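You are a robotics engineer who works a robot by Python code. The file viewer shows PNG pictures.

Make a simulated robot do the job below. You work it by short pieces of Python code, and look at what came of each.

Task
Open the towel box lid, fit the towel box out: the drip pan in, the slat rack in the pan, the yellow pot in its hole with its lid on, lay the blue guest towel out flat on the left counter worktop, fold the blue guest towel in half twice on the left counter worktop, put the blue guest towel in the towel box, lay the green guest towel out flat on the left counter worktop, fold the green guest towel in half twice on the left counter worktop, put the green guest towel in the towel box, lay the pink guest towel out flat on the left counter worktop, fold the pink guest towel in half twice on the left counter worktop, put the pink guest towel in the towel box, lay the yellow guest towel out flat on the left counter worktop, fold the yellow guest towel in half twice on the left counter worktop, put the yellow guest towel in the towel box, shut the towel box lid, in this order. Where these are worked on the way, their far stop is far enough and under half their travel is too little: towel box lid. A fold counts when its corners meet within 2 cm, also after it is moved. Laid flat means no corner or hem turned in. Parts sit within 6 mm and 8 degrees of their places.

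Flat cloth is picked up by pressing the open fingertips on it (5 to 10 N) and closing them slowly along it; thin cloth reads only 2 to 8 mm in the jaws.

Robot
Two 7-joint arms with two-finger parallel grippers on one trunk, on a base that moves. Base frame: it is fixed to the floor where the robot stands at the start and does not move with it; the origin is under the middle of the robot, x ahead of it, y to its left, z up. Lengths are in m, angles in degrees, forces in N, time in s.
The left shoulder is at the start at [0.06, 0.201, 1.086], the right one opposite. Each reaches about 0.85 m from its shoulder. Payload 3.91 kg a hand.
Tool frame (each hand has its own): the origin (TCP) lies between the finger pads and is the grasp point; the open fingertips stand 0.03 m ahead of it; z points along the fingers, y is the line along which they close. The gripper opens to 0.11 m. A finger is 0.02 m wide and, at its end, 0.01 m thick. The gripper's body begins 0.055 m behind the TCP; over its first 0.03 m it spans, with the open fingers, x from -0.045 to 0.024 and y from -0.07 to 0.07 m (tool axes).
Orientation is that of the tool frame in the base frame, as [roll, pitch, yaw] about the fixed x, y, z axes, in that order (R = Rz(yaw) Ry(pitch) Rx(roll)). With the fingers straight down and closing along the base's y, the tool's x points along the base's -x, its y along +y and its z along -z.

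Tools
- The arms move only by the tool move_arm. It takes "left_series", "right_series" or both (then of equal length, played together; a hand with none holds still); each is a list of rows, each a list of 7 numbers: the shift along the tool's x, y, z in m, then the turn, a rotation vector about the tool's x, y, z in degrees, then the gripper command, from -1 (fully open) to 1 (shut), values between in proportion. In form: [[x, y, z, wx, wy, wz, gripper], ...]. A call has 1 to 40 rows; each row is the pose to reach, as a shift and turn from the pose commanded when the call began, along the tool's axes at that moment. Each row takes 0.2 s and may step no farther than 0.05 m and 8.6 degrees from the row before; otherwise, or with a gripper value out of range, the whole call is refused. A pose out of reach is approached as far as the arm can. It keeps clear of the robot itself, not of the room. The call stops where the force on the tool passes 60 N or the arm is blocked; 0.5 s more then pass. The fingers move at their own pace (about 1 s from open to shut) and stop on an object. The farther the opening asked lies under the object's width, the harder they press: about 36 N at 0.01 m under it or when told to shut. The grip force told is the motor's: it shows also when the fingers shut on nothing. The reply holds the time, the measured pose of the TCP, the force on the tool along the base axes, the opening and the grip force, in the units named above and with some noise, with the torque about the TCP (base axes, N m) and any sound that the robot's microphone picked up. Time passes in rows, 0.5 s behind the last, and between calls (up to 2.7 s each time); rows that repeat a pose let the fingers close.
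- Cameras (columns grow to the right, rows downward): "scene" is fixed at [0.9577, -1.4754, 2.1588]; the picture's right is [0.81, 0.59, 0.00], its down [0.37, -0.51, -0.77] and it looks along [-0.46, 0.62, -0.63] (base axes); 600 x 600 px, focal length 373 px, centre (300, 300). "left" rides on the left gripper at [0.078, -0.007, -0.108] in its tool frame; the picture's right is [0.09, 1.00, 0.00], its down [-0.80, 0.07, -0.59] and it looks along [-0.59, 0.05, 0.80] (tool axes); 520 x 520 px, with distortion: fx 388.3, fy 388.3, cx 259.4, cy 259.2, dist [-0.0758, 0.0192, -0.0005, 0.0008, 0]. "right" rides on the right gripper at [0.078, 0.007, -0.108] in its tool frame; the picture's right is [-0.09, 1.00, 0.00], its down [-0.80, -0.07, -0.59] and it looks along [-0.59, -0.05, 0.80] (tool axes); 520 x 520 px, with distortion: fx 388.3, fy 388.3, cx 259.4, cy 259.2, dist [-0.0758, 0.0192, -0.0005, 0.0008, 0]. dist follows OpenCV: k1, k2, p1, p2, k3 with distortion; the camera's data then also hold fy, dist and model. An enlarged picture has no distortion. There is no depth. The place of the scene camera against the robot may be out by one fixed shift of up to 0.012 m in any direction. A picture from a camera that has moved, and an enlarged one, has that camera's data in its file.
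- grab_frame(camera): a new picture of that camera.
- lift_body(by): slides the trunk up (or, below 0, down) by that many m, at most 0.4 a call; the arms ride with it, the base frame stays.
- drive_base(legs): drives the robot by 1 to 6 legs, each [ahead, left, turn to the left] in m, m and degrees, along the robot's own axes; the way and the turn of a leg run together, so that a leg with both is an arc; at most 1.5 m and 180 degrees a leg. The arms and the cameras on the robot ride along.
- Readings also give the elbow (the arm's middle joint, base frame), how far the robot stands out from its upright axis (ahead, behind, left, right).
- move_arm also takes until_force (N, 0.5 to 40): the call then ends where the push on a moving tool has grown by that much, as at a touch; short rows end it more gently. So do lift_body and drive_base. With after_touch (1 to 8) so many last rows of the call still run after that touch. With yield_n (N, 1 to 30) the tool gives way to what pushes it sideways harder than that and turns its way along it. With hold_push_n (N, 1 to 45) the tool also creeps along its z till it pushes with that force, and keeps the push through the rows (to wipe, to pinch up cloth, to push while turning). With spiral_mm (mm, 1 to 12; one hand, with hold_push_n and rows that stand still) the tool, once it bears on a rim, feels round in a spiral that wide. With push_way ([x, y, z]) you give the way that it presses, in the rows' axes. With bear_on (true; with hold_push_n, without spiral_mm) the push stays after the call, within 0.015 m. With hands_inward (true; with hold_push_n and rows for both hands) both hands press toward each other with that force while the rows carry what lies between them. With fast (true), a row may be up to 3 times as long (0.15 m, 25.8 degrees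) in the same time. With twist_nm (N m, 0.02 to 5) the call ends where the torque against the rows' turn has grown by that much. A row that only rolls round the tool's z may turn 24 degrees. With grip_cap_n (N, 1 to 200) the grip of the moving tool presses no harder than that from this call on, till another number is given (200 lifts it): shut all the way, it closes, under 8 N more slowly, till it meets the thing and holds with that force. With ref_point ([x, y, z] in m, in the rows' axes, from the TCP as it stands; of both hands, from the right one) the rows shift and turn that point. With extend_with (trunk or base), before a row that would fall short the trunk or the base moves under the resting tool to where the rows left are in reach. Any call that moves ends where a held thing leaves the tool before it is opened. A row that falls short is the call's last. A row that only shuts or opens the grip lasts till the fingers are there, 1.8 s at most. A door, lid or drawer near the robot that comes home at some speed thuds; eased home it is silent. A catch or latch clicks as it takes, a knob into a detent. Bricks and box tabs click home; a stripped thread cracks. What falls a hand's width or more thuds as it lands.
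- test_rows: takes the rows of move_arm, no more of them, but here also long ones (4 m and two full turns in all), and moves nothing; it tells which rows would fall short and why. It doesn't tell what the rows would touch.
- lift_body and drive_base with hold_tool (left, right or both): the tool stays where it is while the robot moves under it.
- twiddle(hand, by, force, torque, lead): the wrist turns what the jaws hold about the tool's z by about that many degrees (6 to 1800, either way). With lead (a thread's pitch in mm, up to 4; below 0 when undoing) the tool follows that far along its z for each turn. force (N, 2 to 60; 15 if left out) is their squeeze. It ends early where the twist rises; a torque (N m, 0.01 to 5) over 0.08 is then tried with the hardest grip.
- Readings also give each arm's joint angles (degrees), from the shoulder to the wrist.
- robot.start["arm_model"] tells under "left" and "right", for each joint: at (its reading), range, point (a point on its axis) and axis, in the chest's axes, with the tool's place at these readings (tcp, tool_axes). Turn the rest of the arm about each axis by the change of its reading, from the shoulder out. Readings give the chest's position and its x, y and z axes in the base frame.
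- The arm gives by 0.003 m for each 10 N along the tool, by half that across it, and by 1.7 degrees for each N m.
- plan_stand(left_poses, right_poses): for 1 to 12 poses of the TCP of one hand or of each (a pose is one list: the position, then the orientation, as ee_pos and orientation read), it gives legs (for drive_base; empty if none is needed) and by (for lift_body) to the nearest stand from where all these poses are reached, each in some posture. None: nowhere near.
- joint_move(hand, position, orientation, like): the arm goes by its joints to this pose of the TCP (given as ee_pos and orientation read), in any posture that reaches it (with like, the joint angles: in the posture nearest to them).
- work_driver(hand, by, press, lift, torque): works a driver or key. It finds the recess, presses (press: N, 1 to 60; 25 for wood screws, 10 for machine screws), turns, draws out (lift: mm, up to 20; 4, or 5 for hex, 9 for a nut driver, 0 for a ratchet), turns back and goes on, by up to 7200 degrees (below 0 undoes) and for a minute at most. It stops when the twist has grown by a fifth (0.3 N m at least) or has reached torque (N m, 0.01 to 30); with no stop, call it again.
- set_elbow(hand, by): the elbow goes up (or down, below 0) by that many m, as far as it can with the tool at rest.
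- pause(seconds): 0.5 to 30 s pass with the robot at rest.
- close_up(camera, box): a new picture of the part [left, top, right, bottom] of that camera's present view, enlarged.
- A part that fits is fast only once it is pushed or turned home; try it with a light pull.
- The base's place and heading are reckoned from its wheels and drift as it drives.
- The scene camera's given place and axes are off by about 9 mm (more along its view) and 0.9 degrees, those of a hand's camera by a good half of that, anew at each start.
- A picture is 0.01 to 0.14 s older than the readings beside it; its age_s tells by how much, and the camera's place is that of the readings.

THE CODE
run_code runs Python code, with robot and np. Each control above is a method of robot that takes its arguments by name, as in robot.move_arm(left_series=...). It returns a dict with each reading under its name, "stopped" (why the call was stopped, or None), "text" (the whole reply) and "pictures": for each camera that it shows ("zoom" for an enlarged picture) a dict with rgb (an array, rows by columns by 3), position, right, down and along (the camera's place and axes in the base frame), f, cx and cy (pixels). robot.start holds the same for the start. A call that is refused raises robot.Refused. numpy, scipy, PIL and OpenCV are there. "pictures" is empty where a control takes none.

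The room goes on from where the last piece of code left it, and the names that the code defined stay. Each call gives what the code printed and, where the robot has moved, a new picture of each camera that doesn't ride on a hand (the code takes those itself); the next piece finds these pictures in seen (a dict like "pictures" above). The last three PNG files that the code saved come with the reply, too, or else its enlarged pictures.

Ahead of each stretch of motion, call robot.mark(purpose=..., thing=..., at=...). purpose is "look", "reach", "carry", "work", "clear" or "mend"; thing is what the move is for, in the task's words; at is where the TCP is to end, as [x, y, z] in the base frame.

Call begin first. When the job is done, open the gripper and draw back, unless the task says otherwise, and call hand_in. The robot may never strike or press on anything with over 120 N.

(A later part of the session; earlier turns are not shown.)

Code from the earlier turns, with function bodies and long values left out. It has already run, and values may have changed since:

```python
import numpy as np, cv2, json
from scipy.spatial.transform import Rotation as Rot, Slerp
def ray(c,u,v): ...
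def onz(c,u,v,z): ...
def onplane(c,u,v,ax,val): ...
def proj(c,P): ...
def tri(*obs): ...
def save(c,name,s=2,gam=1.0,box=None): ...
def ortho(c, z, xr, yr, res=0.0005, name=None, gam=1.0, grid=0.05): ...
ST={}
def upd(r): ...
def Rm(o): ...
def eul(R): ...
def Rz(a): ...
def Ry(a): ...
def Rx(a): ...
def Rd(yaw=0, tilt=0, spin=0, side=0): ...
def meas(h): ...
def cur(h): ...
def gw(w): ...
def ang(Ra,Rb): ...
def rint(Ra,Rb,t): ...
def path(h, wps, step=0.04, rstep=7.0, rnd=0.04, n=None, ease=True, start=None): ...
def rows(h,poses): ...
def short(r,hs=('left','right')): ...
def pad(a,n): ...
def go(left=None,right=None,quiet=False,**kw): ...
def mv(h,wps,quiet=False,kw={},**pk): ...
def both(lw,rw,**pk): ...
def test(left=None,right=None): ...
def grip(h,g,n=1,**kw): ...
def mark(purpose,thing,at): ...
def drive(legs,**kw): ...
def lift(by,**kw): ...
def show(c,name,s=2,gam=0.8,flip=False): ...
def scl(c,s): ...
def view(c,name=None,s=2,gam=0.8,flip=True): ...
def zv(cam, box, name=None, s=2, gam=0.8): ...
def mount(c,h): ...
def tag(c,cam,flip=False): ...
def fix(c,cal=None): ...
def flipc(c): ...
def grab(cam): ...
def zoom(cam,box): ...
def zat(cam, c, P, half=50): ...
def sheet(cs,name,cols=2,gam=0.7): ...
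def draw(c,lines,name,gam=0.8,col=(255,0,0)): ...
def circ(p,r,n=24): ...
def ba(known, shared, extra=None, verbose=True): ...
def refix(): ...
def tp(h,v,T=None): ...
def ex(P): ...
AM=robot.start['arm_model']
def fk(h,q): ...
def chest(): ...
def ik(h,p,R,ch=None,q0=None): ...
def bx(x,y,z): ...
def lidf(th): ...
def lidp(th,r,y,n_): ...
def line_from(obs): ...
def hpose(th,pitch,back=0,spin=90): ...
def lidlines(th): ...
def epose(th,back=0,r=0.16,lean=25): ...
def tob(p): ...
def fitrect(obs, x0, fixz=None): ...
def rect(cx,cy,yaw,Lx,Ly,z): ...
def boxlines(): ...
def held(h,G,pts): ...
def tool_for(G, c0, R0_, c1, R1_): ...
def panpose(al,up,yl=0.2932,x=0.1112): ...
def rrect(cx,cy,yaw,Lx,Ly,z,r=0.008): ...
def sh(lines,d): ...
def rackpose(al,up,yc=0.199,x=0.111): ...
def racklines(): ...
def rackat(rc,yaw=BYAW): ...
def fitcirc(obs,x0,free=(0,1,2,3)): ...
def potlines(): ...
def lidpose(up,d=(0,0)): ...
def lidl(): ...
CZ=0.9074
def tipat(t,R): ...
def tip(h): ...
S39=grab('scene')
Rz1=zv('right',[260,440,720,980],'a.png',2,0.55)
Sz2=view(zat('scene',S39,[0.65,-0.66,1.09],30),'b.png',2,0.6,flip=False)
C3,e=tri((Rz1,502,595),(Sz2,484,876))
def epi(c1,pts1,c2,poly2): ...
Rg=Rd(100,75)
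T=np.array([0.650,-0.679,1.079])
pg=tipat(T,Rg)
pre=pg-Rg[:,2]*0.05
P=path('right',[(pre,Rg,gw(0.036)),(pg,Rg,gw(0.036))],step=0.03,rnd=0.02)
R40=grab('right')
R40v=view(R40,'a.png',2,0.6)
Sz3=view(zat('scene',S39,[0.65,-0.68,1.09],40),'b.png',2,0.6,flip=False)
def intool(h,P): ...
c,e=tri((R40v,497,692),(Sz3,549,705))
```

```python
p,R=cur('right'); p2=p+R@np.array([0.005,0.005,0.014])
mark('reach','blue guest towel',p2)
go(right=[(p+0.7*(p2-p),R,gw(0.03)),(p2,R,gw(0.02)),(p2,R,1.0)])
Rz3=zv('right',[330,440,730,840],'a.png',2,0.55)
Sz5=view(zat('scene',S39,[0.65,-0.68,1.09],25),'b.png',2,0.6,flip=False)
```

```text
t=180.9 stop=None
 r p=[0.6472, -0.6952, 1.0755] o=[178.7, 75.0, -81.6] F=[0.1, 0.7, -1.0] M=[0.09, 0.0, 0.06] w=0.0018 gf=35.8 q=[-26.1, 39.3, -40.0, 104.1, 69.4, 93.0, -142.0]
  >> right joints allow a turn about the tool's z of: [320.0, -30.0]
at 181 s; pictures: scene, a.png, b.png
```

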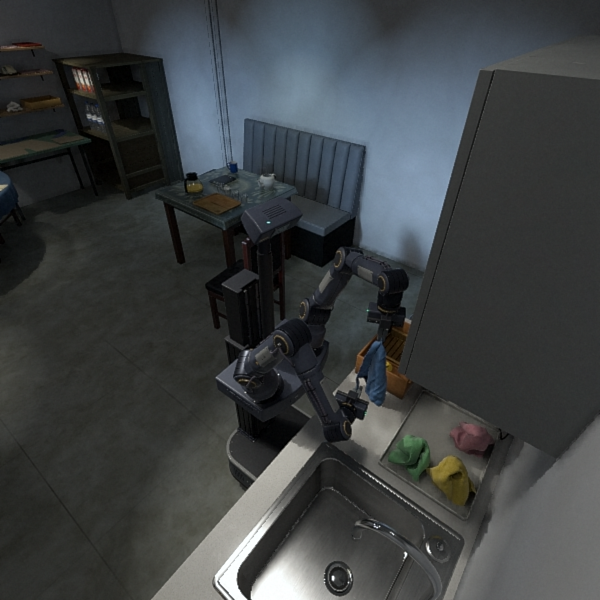

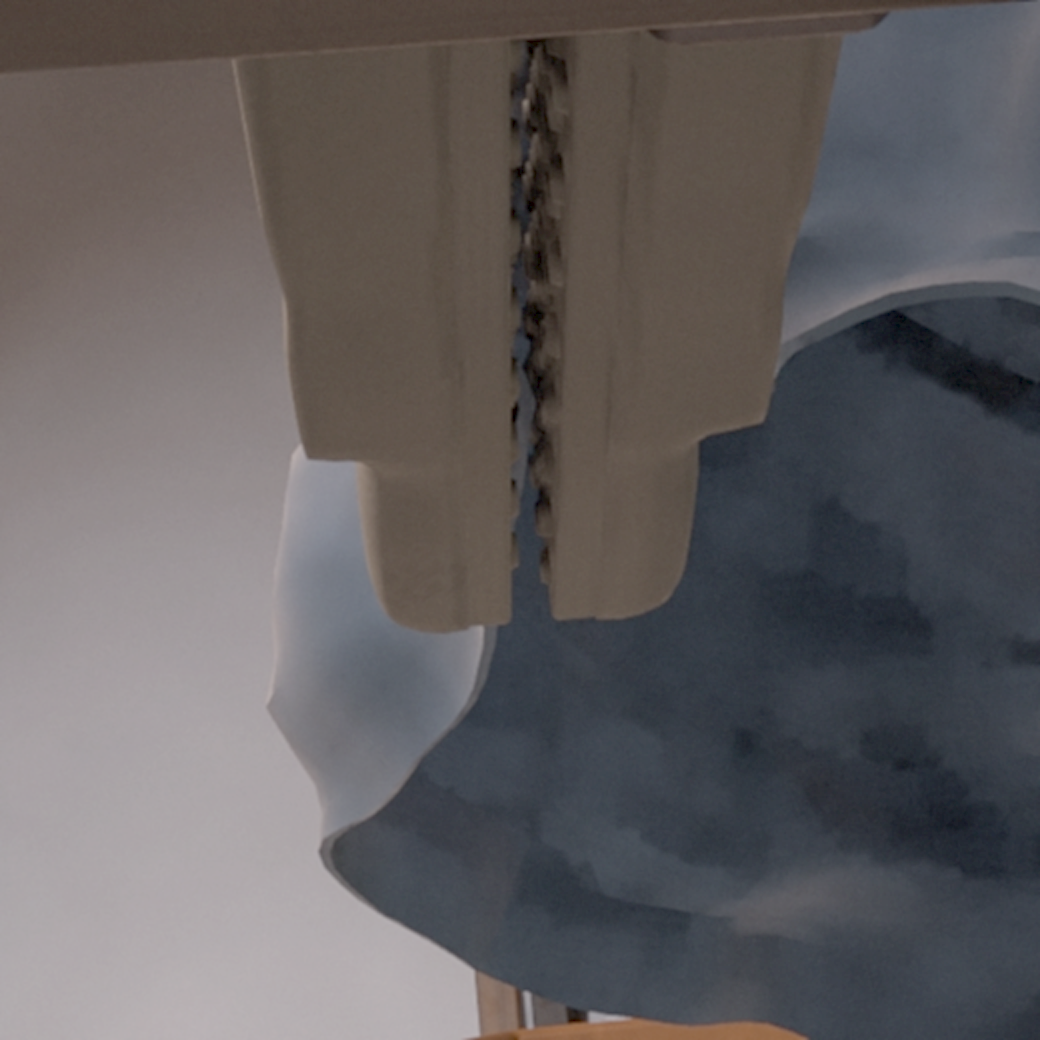

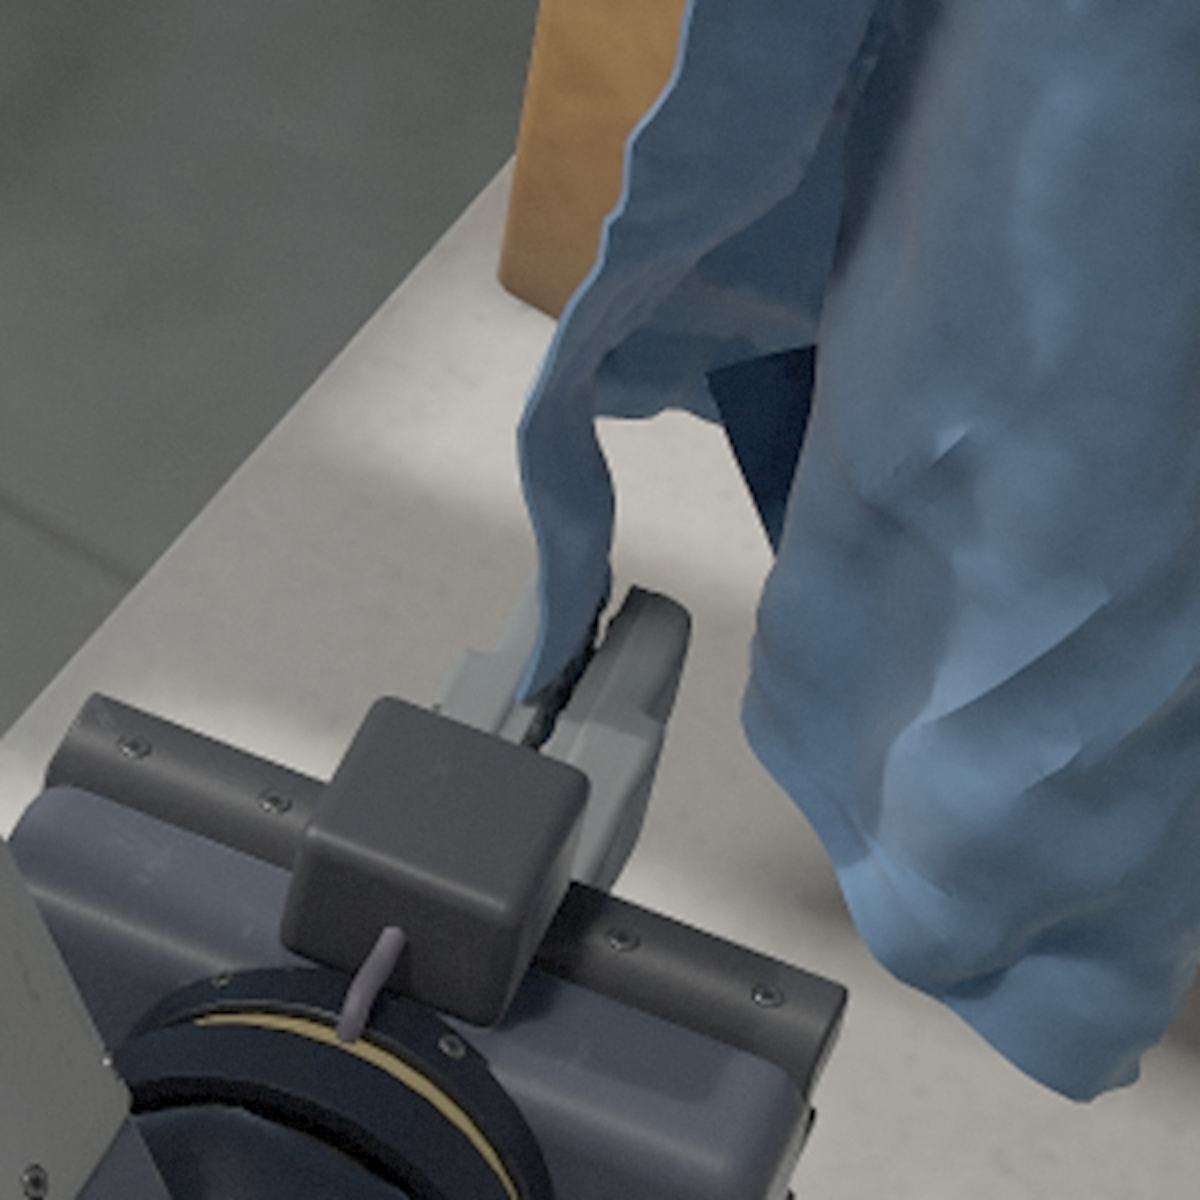

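```python
print(ST['left_joint angles'], ST['left_elbow'] if 'left_elbow' in ST else [k for k in ST])
for yaw in(45,60,75,90):
    q=np.array(ST['left_joint angles']); q[6]=-150
    for T in([0.56,-0.57,1.19],[0.49,-0.57,1.10],[0.62,-0.57,1.0],[0.78,-0.57,0.93]):
        R=Rd(yaw,-10); qq,e,pts=ik('left',tipat(T,R),R,q0=q); print(yaw,T,qq.round(),round(e,1),pts[3].round(2))
q=np.array(ST['right_joint angles'])
for T in([0.56,-0.79,1.19],[0.49,-0.79,1.10],[0.62,-0.79,1.0],[0.78,-0.79,0.93]):
    R=Rd(90,10); qq,e,pts=ik('right',tipat(T,R),R,q0=q); print(T,qq.round(),round(e,1),pts[3].round(2))
```

```text
[-37.5, 29.9, 3.0, 51.1, -18.1, 111.5, -30.3] [0.432, -0.434, 1.396]
45 [0.56, -0.57, 1.19] [  17.   70.  130.  108.  -49.  112. -169.] 134.4 [ 0.61 -0.32  1.16]
45 [0.49, -0.57, 1.1] [  15.   75.  126.  125.  -48.  112. -169.] 81.9 [ 0.62 -0.34  1.14]
45 [0.62, -0.57, 1.0] [  20.   79.  103.  126.  -78.  112. -169.] 151.6 [ 0.61 -0.31  1.1 ]
45 [0.78, -0.57, 0.93] [ -38.   62.  -51.   72. -147.  -72. -141.] 0.0 [ 0.53 -0.56  1.3 ]
60 [0.56, -0.57, 1.19] [  20.   66.  126.  106.  -51.  112. -169.] 100.8 [ 0.59 -0.3   1.18]
60 [0.49, -0.57, 1.1] [  19.   72.  124.  123.  -49.  112. -169.] 48.7 [ 0.61 -0.31  1.15]
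60 [0.62, -0.57, 1.0] [  24.   80.  104.  122.  -78.  112. -169.] 115.3 [ 0.61 -0.3   1.09]
60 [0.78, -0.57, 0.93] [ -39.   61.  -52.   75. -145.  -69. -129.] 0.0 [ 0.52 -0.56  1.3 ]
75 [0.56, -0.57, 1.19] [  22.   61.  123.  104.  -52.  112. -169.] 66.8 [ 0.58 -0.28  1.2 ]
75 [0.49, -0.57, 1.1] [  22.   69.  122.  120.  -50.  112. -169.] 14.9 [ 0.59 -0.29  1.16]
75 [0.62, -0.57, 1.0] [  27.   81.  105.  119.  -79.  112. -169.] 78.1 [ 0.6  -0.29  1.08]
75 [0.78, -0.57, 0.93] [ -40.   60.  -53.   77. -142.  -66. -116.] 0.0 [ 0.52 -0.56  1.31]
90 [0.56, -0.57, 1.19] [  24.   55.  118.  101.  -51.  112. -169.] 33.0 [ 0.56 -0.27  1.23]
90 [0.49, -0.57, 1.1] [  30.   56.  116.  120.  -47.  102. -169.] 0.0 [ 0.55 -0.25  1.21]
90 [0.62, -0.57, 1.0] [  29.   82.  106.  116.  -80.  112. -169.] 40.4 [ 0.6  -0.28  1.08]
90 [0.78, -0.57, 0.93] [   8.   44.   31.  109.  -90.   35. -169.] 98.5 [ 0.53 -0.33  1.3 ]
[0.56, -0.79, 1.19] [-44.  -1. -18.  96.  -9.  90. -66.] 0.0 [ 0.28 -0.96  1.4 ]
[0.49, -0.79, 1.1] [-28. -11.  -3. 121. -10.  75. -63.] 0.0 [ 0.22 -0.98  1.39]
[0.62, -0.79, 1.0] [ -68.   43.  -81.  112.   37.   64. -119.] 0.0 [ 0.37 -0.72  1.39]
[0.78, -0.79, 0.93] [ -38.   61.  -61.   79.   43.   67. -115.] 0.0 [ 0.52 -0.73  1.3 ]
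at 181 s; pictures: none, as the robot has not moved
```

```python
q=np.array(ST['left_joint angles'],float)
a,b,_=fk('left',q); q2=q.copy(); q2[6]+=20; a2,b2,_=fk('left',q2); print(Rot.from_matrix(b2@b.T).as_rotvec(degrees=True))
def follow(h,poses,ch=None,q0=None,show=True,every=1):
    q=np.array(ST[h+'_joint angles'] if q0 is None else q0,float)
    for i,(p,R,*_) in enumerate(poses):
        q,e,pts=ik(h,p,R,ch=ch,q0=q)
        if show and (i%every==0 or i==len(poses)-1): print(i,(p+R[:,2]*0.03).round(3),q.round(),round(e,1),pts[3].round(2))
    return q
PL=path('left',[(tipat([0.6,-0.59,1.23],Rd(10,0)),Rd(10,0)),(tipat([0.56,-0.57,1.19],Rd(90,-10)),Rd(90,-10))]+[(tipat(T,Rd(90,-10)),Rd(90,-10)) for T in([0.49,-0.57,1.10],[0.62,-0.57,1.0],[0.78,-0.57,0.93])])
follow('left',PL,every=3)
test(left=PL)
```

```text
[-0.0398 -0.0752 19.9998]
0 [ 0.662 -0.609  1.273] [-38.  29.   2.  52. -18. 111. -27.] 0.0 [ 0.43 -0.43  1.4 ]
3 [ 0.644 -0.604  1.261] [-40.  25.  -1.  60. -16. 107.  -5.] 0.0 [ 0.41 -0.42  1.4 ]
6 [ 0.627 -0.598  1.249] [-43.  22.  -4.  67. -14. 104.  16.] 0.0 [ 0.39 -0.41  1.41]
9 [ 0.612 -0.593  1.237] [-46.  18.  -7.  73. -13. 101.  37.] 0.0 [ 0.37 -0.4   1.41]
12 [ 0.597 -0.587  1.226] [-48.  16. -10.  78. -12.  99.  58.] 0.0 [ 0.36 -0.39  1.41]
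15 [ 0.585 -0.583  1.216] [-49.  13. -13.  83.  -9.  96.  77.] 0.0 [ 0.35 -0.38  1.41]
18 [ 0.574 -0.578  1.205] [-51.   9. -15.  88.  -8.  92.  97.] 0.0 [ 0.34 -0.36  1.41]
21 [ 0.564 -0.574  1.194] [-52.   6. -16.  93.  -7.  88. 118.] 0.0 [ 0.32 -0.35  1.41]
24 [ 0.525 -0.57   1.145] [-54.  -1. -15. 108.  -8.  78. 133.] 0.0 [ 0.3  -0.31  1.4 ]
27 [ 0.538 -0.57   1.063] [-50.   5. -18. 119.  -8.  62. 127.] 0.0 [ 0.32 -0.34  1.41]
30 [ 0.633 -0.57   0.995] [-36.  24. -20. 109.  -2.  51. 112.] 0.0 [ 0.41 -0.41  1.4 ]
33 [ 0.741 -0.57   0.947] [-25.  41. -17.  90.   2.  52. 103.] 0.0 [ 0.5  -0.44  1.36]
35 [ 0.78 -0.57  0.93] [-22.  48. -16.  80.   3.  55. 101.] 0.0 [ 0.53 -0.45  1.33]
every row is in reach
at 183 s; pictures: scene
```

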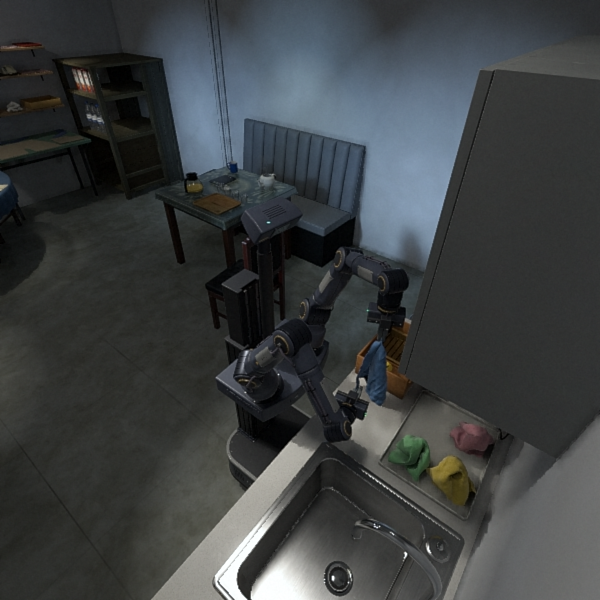

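```python
RL=Rd(90,-10); RR=Rd(90,15)
lw=[(tipat([0.62,-0.592,1.26],Rd(11,0)),Rd(11,0)),(tipat([0.555,-0.572,1.20],RL),RL)]
Rm1=rint(cur('right')[1],RR,0.5)
rw=[(tipat([0.61,-0.745,1.14],Rm1),Rm1),(tipat([0.547,-0.787,1.20],RR),RR)]
PLp=path('left',lw,rstep=8.0); n=len(PLp); PRp=path('right',rw,n=n)
print(n,[round(float(np.linalg.norm((a[0]+a[1][:,2]*.03)-(b[0]+b[1][:,2]*.03))),3) for a,b in zip(PLp,PRp)])
test(left=PLp,right=PRp)
```

```text
22 [0.21, 0.206, 0.202, 0.198, 0.195, 0.193, 0.192, 0.191, 0.19, 0.19, 0.19, 0.19, 0.19, 0.191, 0.192, 0.194, 0.196, 0.199, 0.204, 0.209, 0.213, 0.215]
every row is in reach
at 183 s; pictures: scene
```

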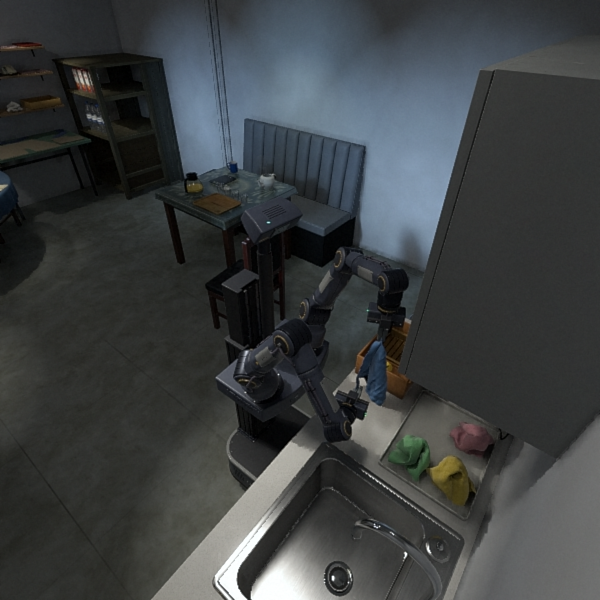

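```python
mark('work','blue guest towel',PLp[-1][0])
go(left=PLp,right=PRp)
S=grab('scene'); Sa=view(zat('scene',S,[0.55,-0.68,1.10],70),'a.png',2,0.6,flip=False)
La=view(grab('left'),'b.png',2,0.7); Ra=view(grab('right'),'c.png',2,0.6)
```

```text
t=188.0 stop=None
 l p=[0.5532, -0.5716, 1.2294] o=[179.8, -11.1, -90.2] F=[-2.2, -15.4, 1.9] M=[-0.44, -0.04, -0.29] w=0.0018 gf=35.8 q=[-53.7, 3.3, -16.4, 94.9, -6.3, 87.2, 129.6]
 r p=[0.5468, -0.7877, 1.2262] o=[179.9, 14.7, -90.2] F=[2.0, 15.5, -2.2] M=[-0.07, 0.03, 0.01] w=0.0018 gf=36.0 q=[-72.6, -5.7, -43.4, 97.8, -8.4, 89.4, -62.0]
  >> left joints allow a turn about the tool's z of: [300.0, -40.0] | right joints allow a turn about the tool's z of: [230.0, -140.0]
at 189 s; pictures: scene, a.png, b.png, c.png
```

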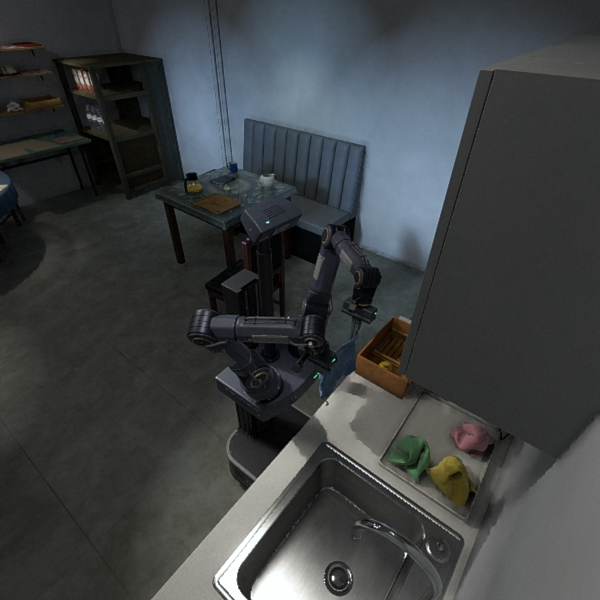

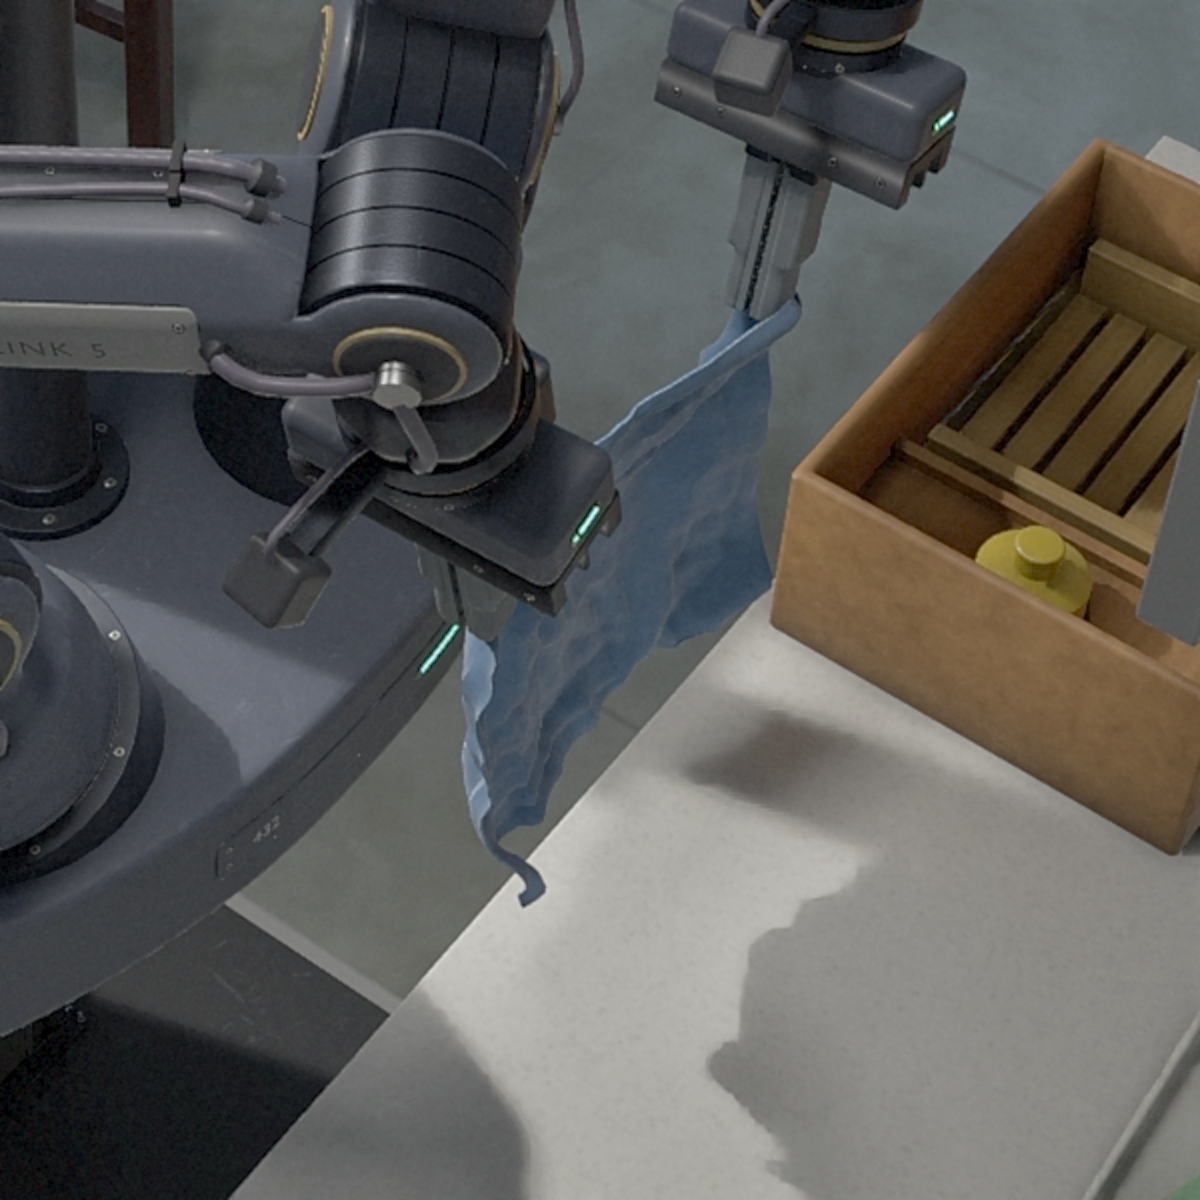

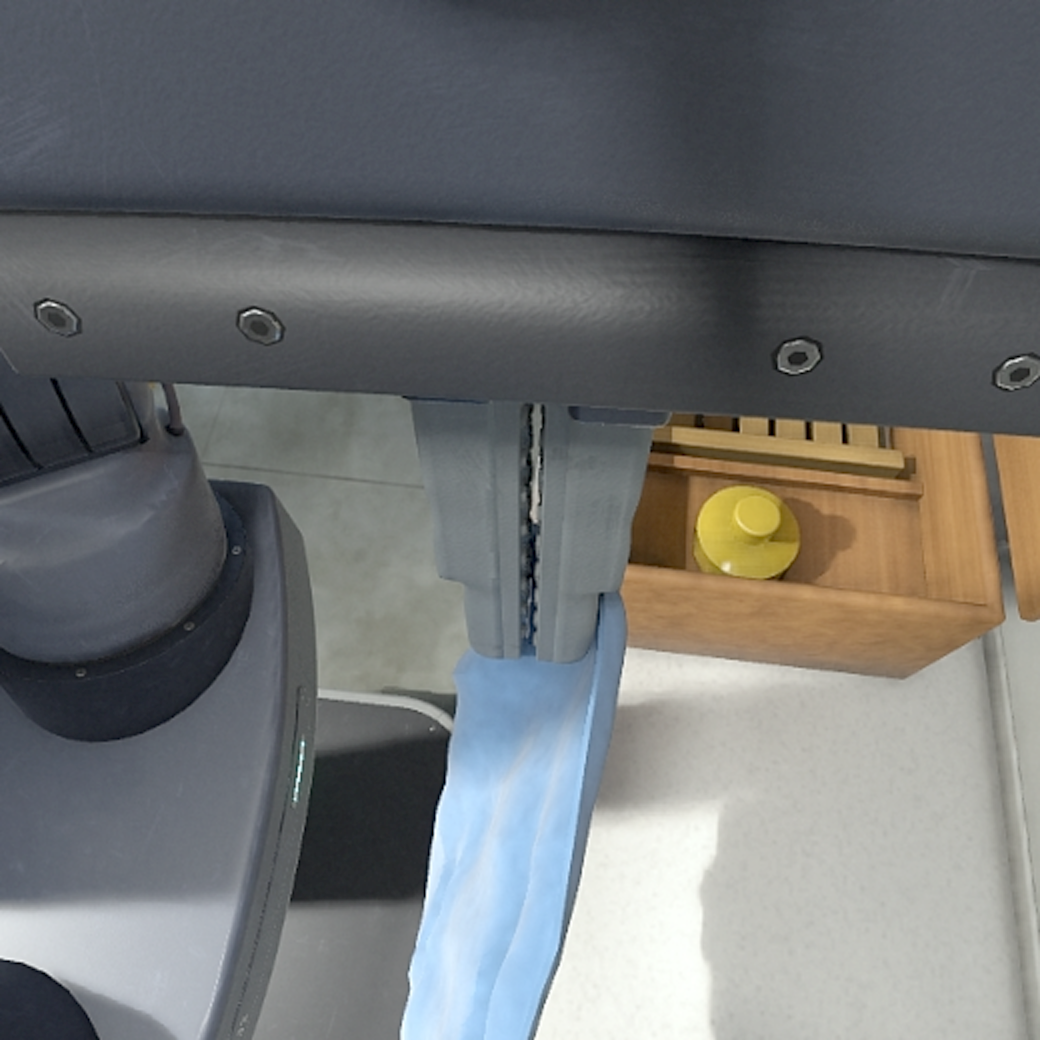

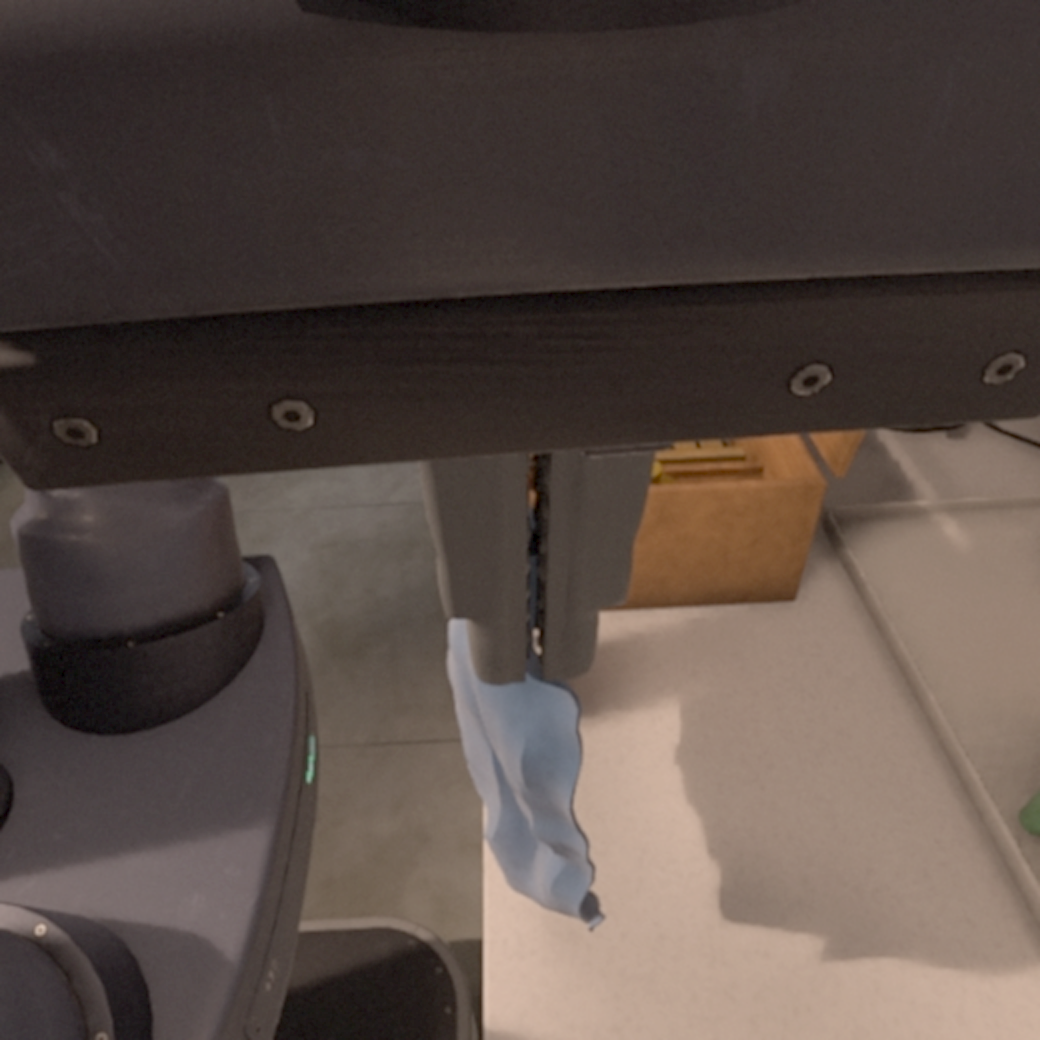

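```python
print('chest LED',tri((La,298,770),(Ra,311,758),(Sa,438,650)))
print('C2',tri((Ra,592,928),(Sa,523,905)))
RL=Rd(-90,10)
lw=[(tipat([0.548,-0.578,1.20],Rd(30,0)),Rd(30,0)),(tipat([0.535,-0.575,1.19],Rd(-30,0)),Rd(-30,0)),(tipat([0.52,-0.572,1.18],RL),RL)]
rw=[(tipat([0.512,-0.787,1.18],RR),RR)]
PLp=path('left',lw,rstep=8.2); n=len(PLp); PRp=path('right',rw,n=n)
print(n,[round(float(np.linalg.norm((a[0]+a[1][:,2]*.03)-(b[0]+b[1][:,2]*.03))),3) for a,b in zip(PLp,PRp)])
follow('left',PLp,every=6)
test(left=PLp,right=PRp)
```

```text
chest LED (array([ 0.4119, -0.5798,  0.8745]), [0.0015, 0.0043, 0.0043])
C2 (array([ 0.5701, -0.7576,  0.9954]), [0.0021, 0.0021])
24 [0.215, 0.214, 0.213, 0.212, 0.212, 0.211, 0.211, 0.211, 0.211, 0.211, 0.211, 0.211, 0.211, 0.212, 0.213, 0.213, 0.213, 0.213, 0.214, 0.214, 0.214, 0.215, 0.215, 0.215]
0 [ 0.554 -0.573  1.2  ] [-53.   4. -16.  94.  -7.  89. 125.] 0.0 [ 0.31 -0.34  1.41]
6 [ 0.548 -0.576  1.199] [-53.   8. -12.  92. -12.  93.  82.] 0.0 [ 0.33 -0.35  1.41]
12 [ 0.539 -0.576  1.193] [-52.   7.  -8.  94. -13.  93.  37.] 0.0 [ 0.32 -0.35  1.41]
18 [ 0.529 -0.574  1.185] [-50.   2.  -6.  99. -12.  88. -11.] 0.0 [ 0.31 -0.33  1.41]
23 [ 0.52  -0.572  1.18 ] [-48.  -1.  -7. 103.  -8.  85. -46.] 0.0 [ 0.3  -0.31  1.4 ]
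every row is in reach
at 190 s; pictures: scene
```

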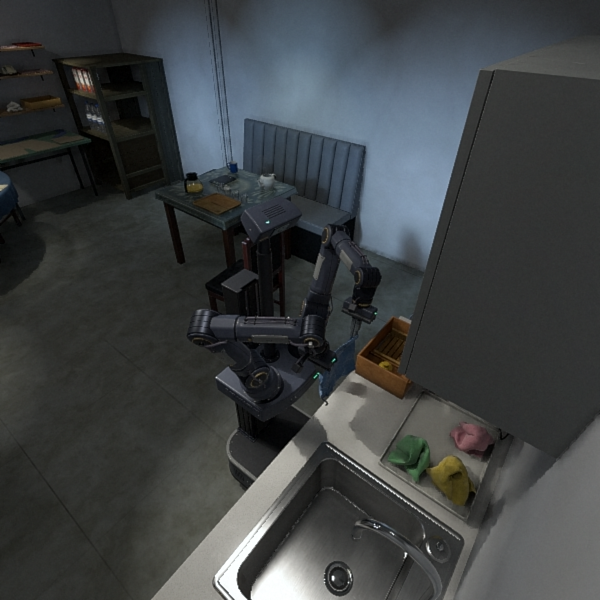

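```python
mark('mend','blue guest towel',PLp[-1][0])
go(left=PLp,right=PRp)
S=grab('scene'); Sa=view(zat('scene',S,[0.52,-0.68,1.09],70),'a.png',2,0.6,flip=False)
La=view(grab('left'),'b.png',2,0.7); Ra=view(grab('right'),'c.png',2,0.6)
```

```text
t=195.6 stop=None
 l p=[0.5201, -0.5675, 1.2086] o=[180.0, 9.6, 90.3] F=[-0.2, 0.0, -0.2] M=[0.0, -0.03, 0.05] w=0.0018 gf=35.6 q=[-45.2, -1.2, -3.6, 102.9, -8.2, 85.0, -45.0]
 r p=[0.5113, -0.7928, 1.2069] o=[179.8, 14.7, -90.4] F=[0.4, 0.4, -0.4] M=[-0.05, 0.05, 0.05] w=0.0018 gf=36.1 q=[-76.4, -14.3, -40.3, 105.9, -13.1, 88.9, -53.5]
  >> left joints allow a turn about the tool's z of: [120.0, -210.0] | right joints allow a turn about the tool's z of: [230.0, -150.0]
at 196 s; pictures: scene, a.png, b.png, c.png
```

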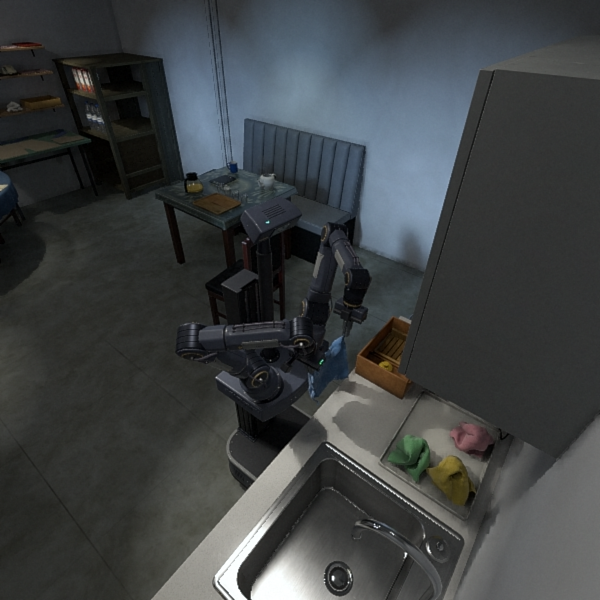

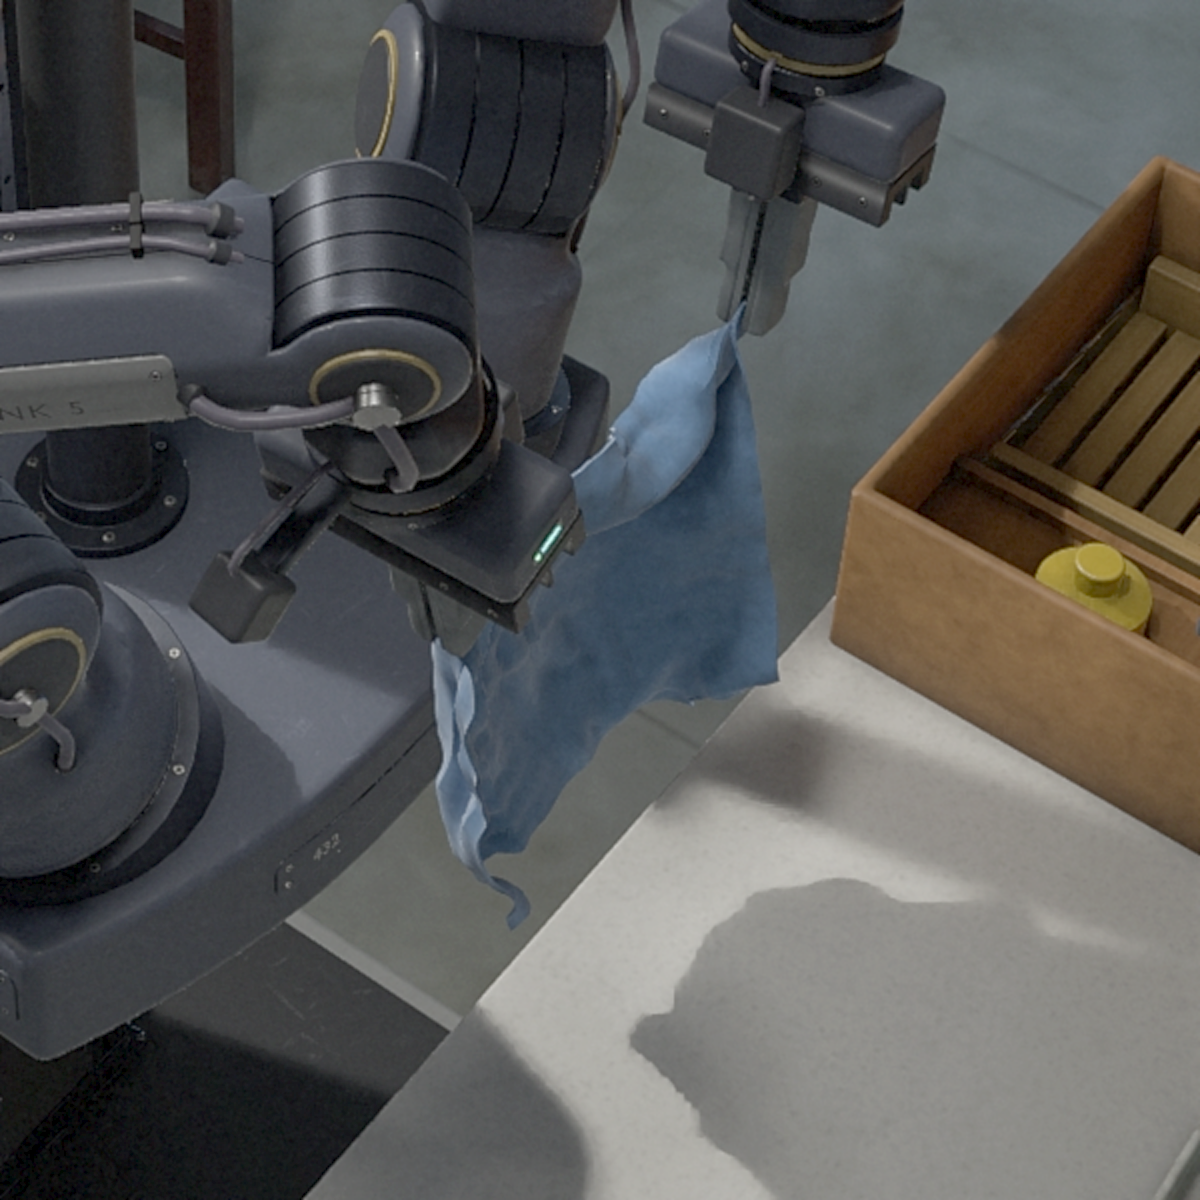

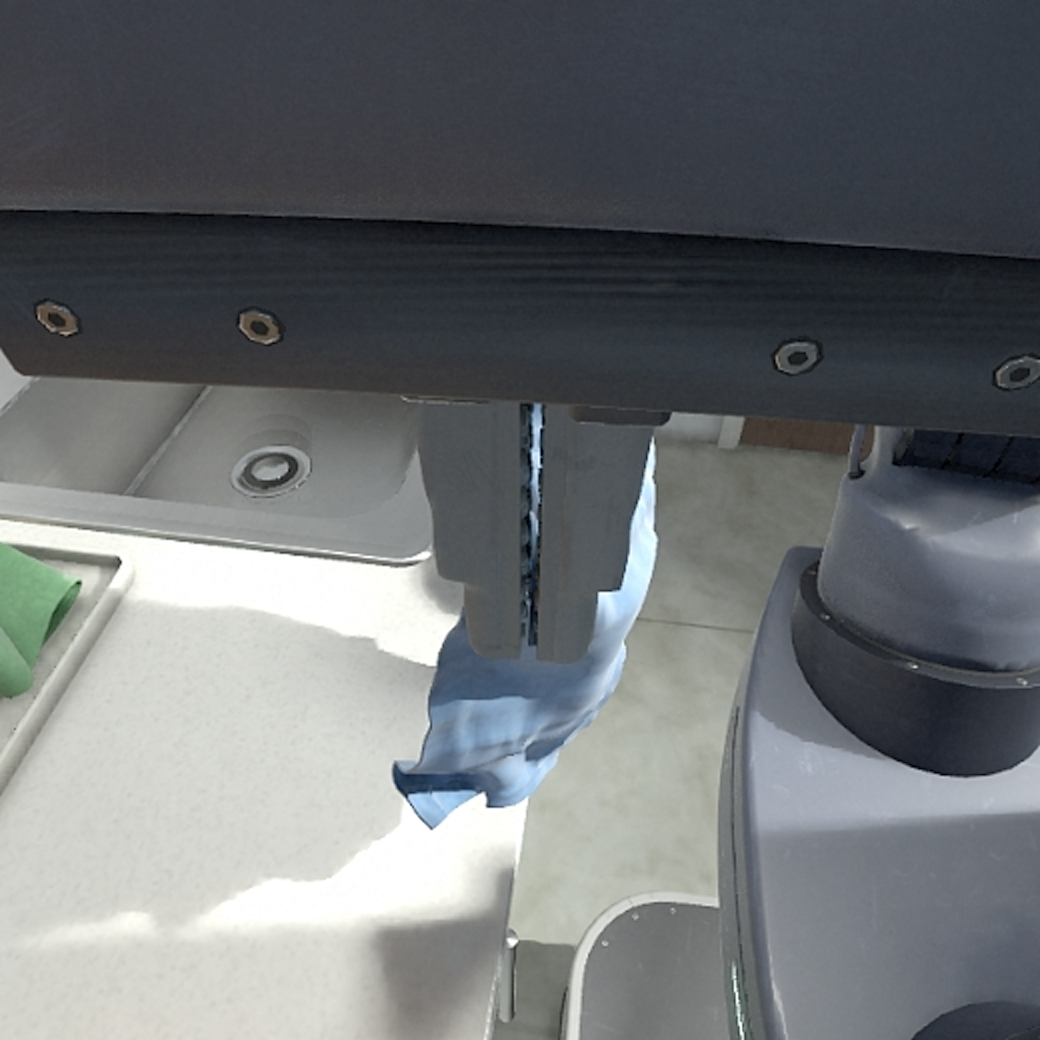

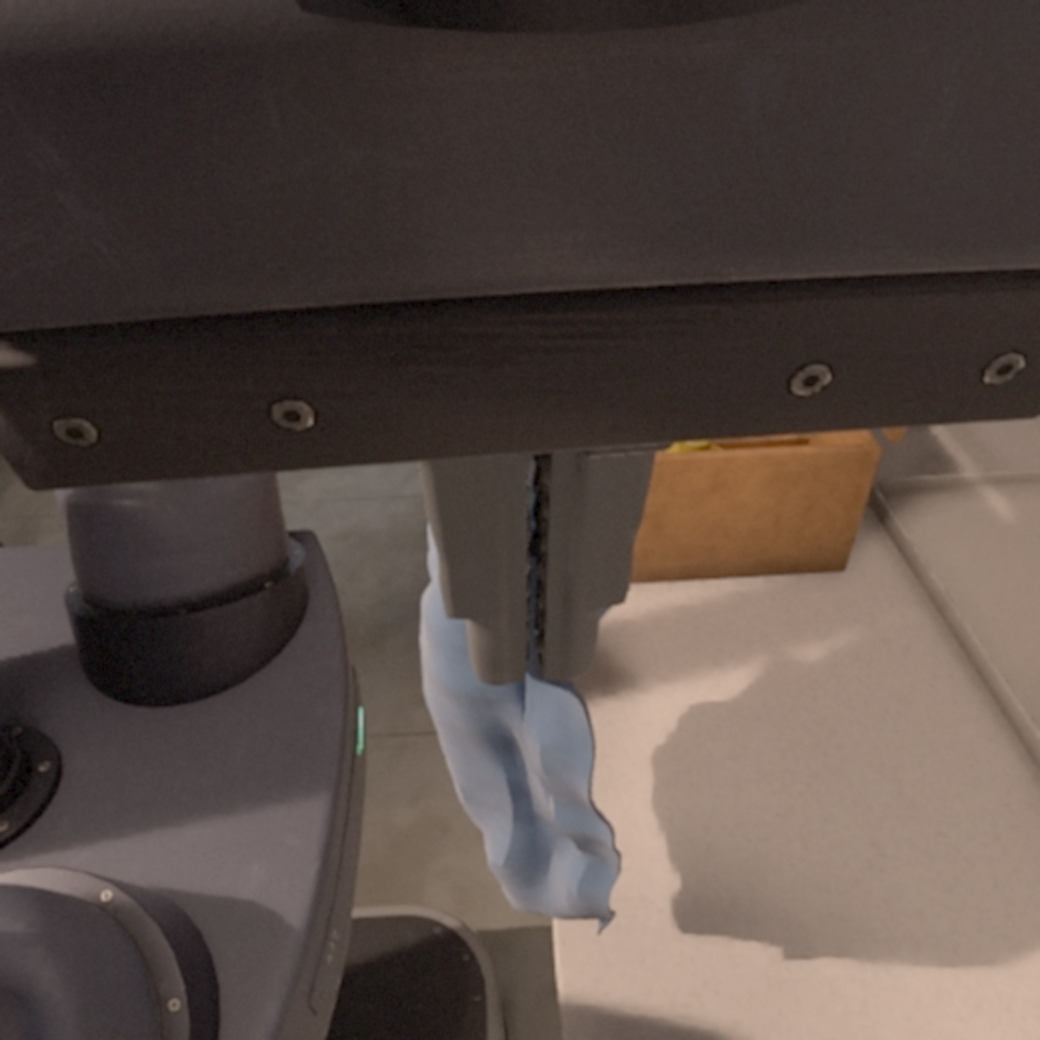

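```python
print('C1',tri((La,432,828),(Sa,778,682)))
print('C2',tri((Ra,600,932),(Sa,513,928)))
print(tip('left'),tip('right'))
Sb=view(zat('scene',S,[0.52,-0.60,1.15],25),'a.png',2,0.6,flip=False)
ortho(La,CZ,(0.48,0.86),(-0.90,-0.46),res=0.0005,name='b.png',gam=1.3)
```

```text
C1 (array([ 0.5649, -0.6031,  0.9968]), [0.007, 0.007])
C2 (array([ 0.5379, -0.7611,  0.9678]), [0.0022, 0.0022])
[ 0.5201 -0.5725  1.179 ] [ 0.5112 -0.7852  1.1779]
at 196 s; pictures: a.png, b.png
```

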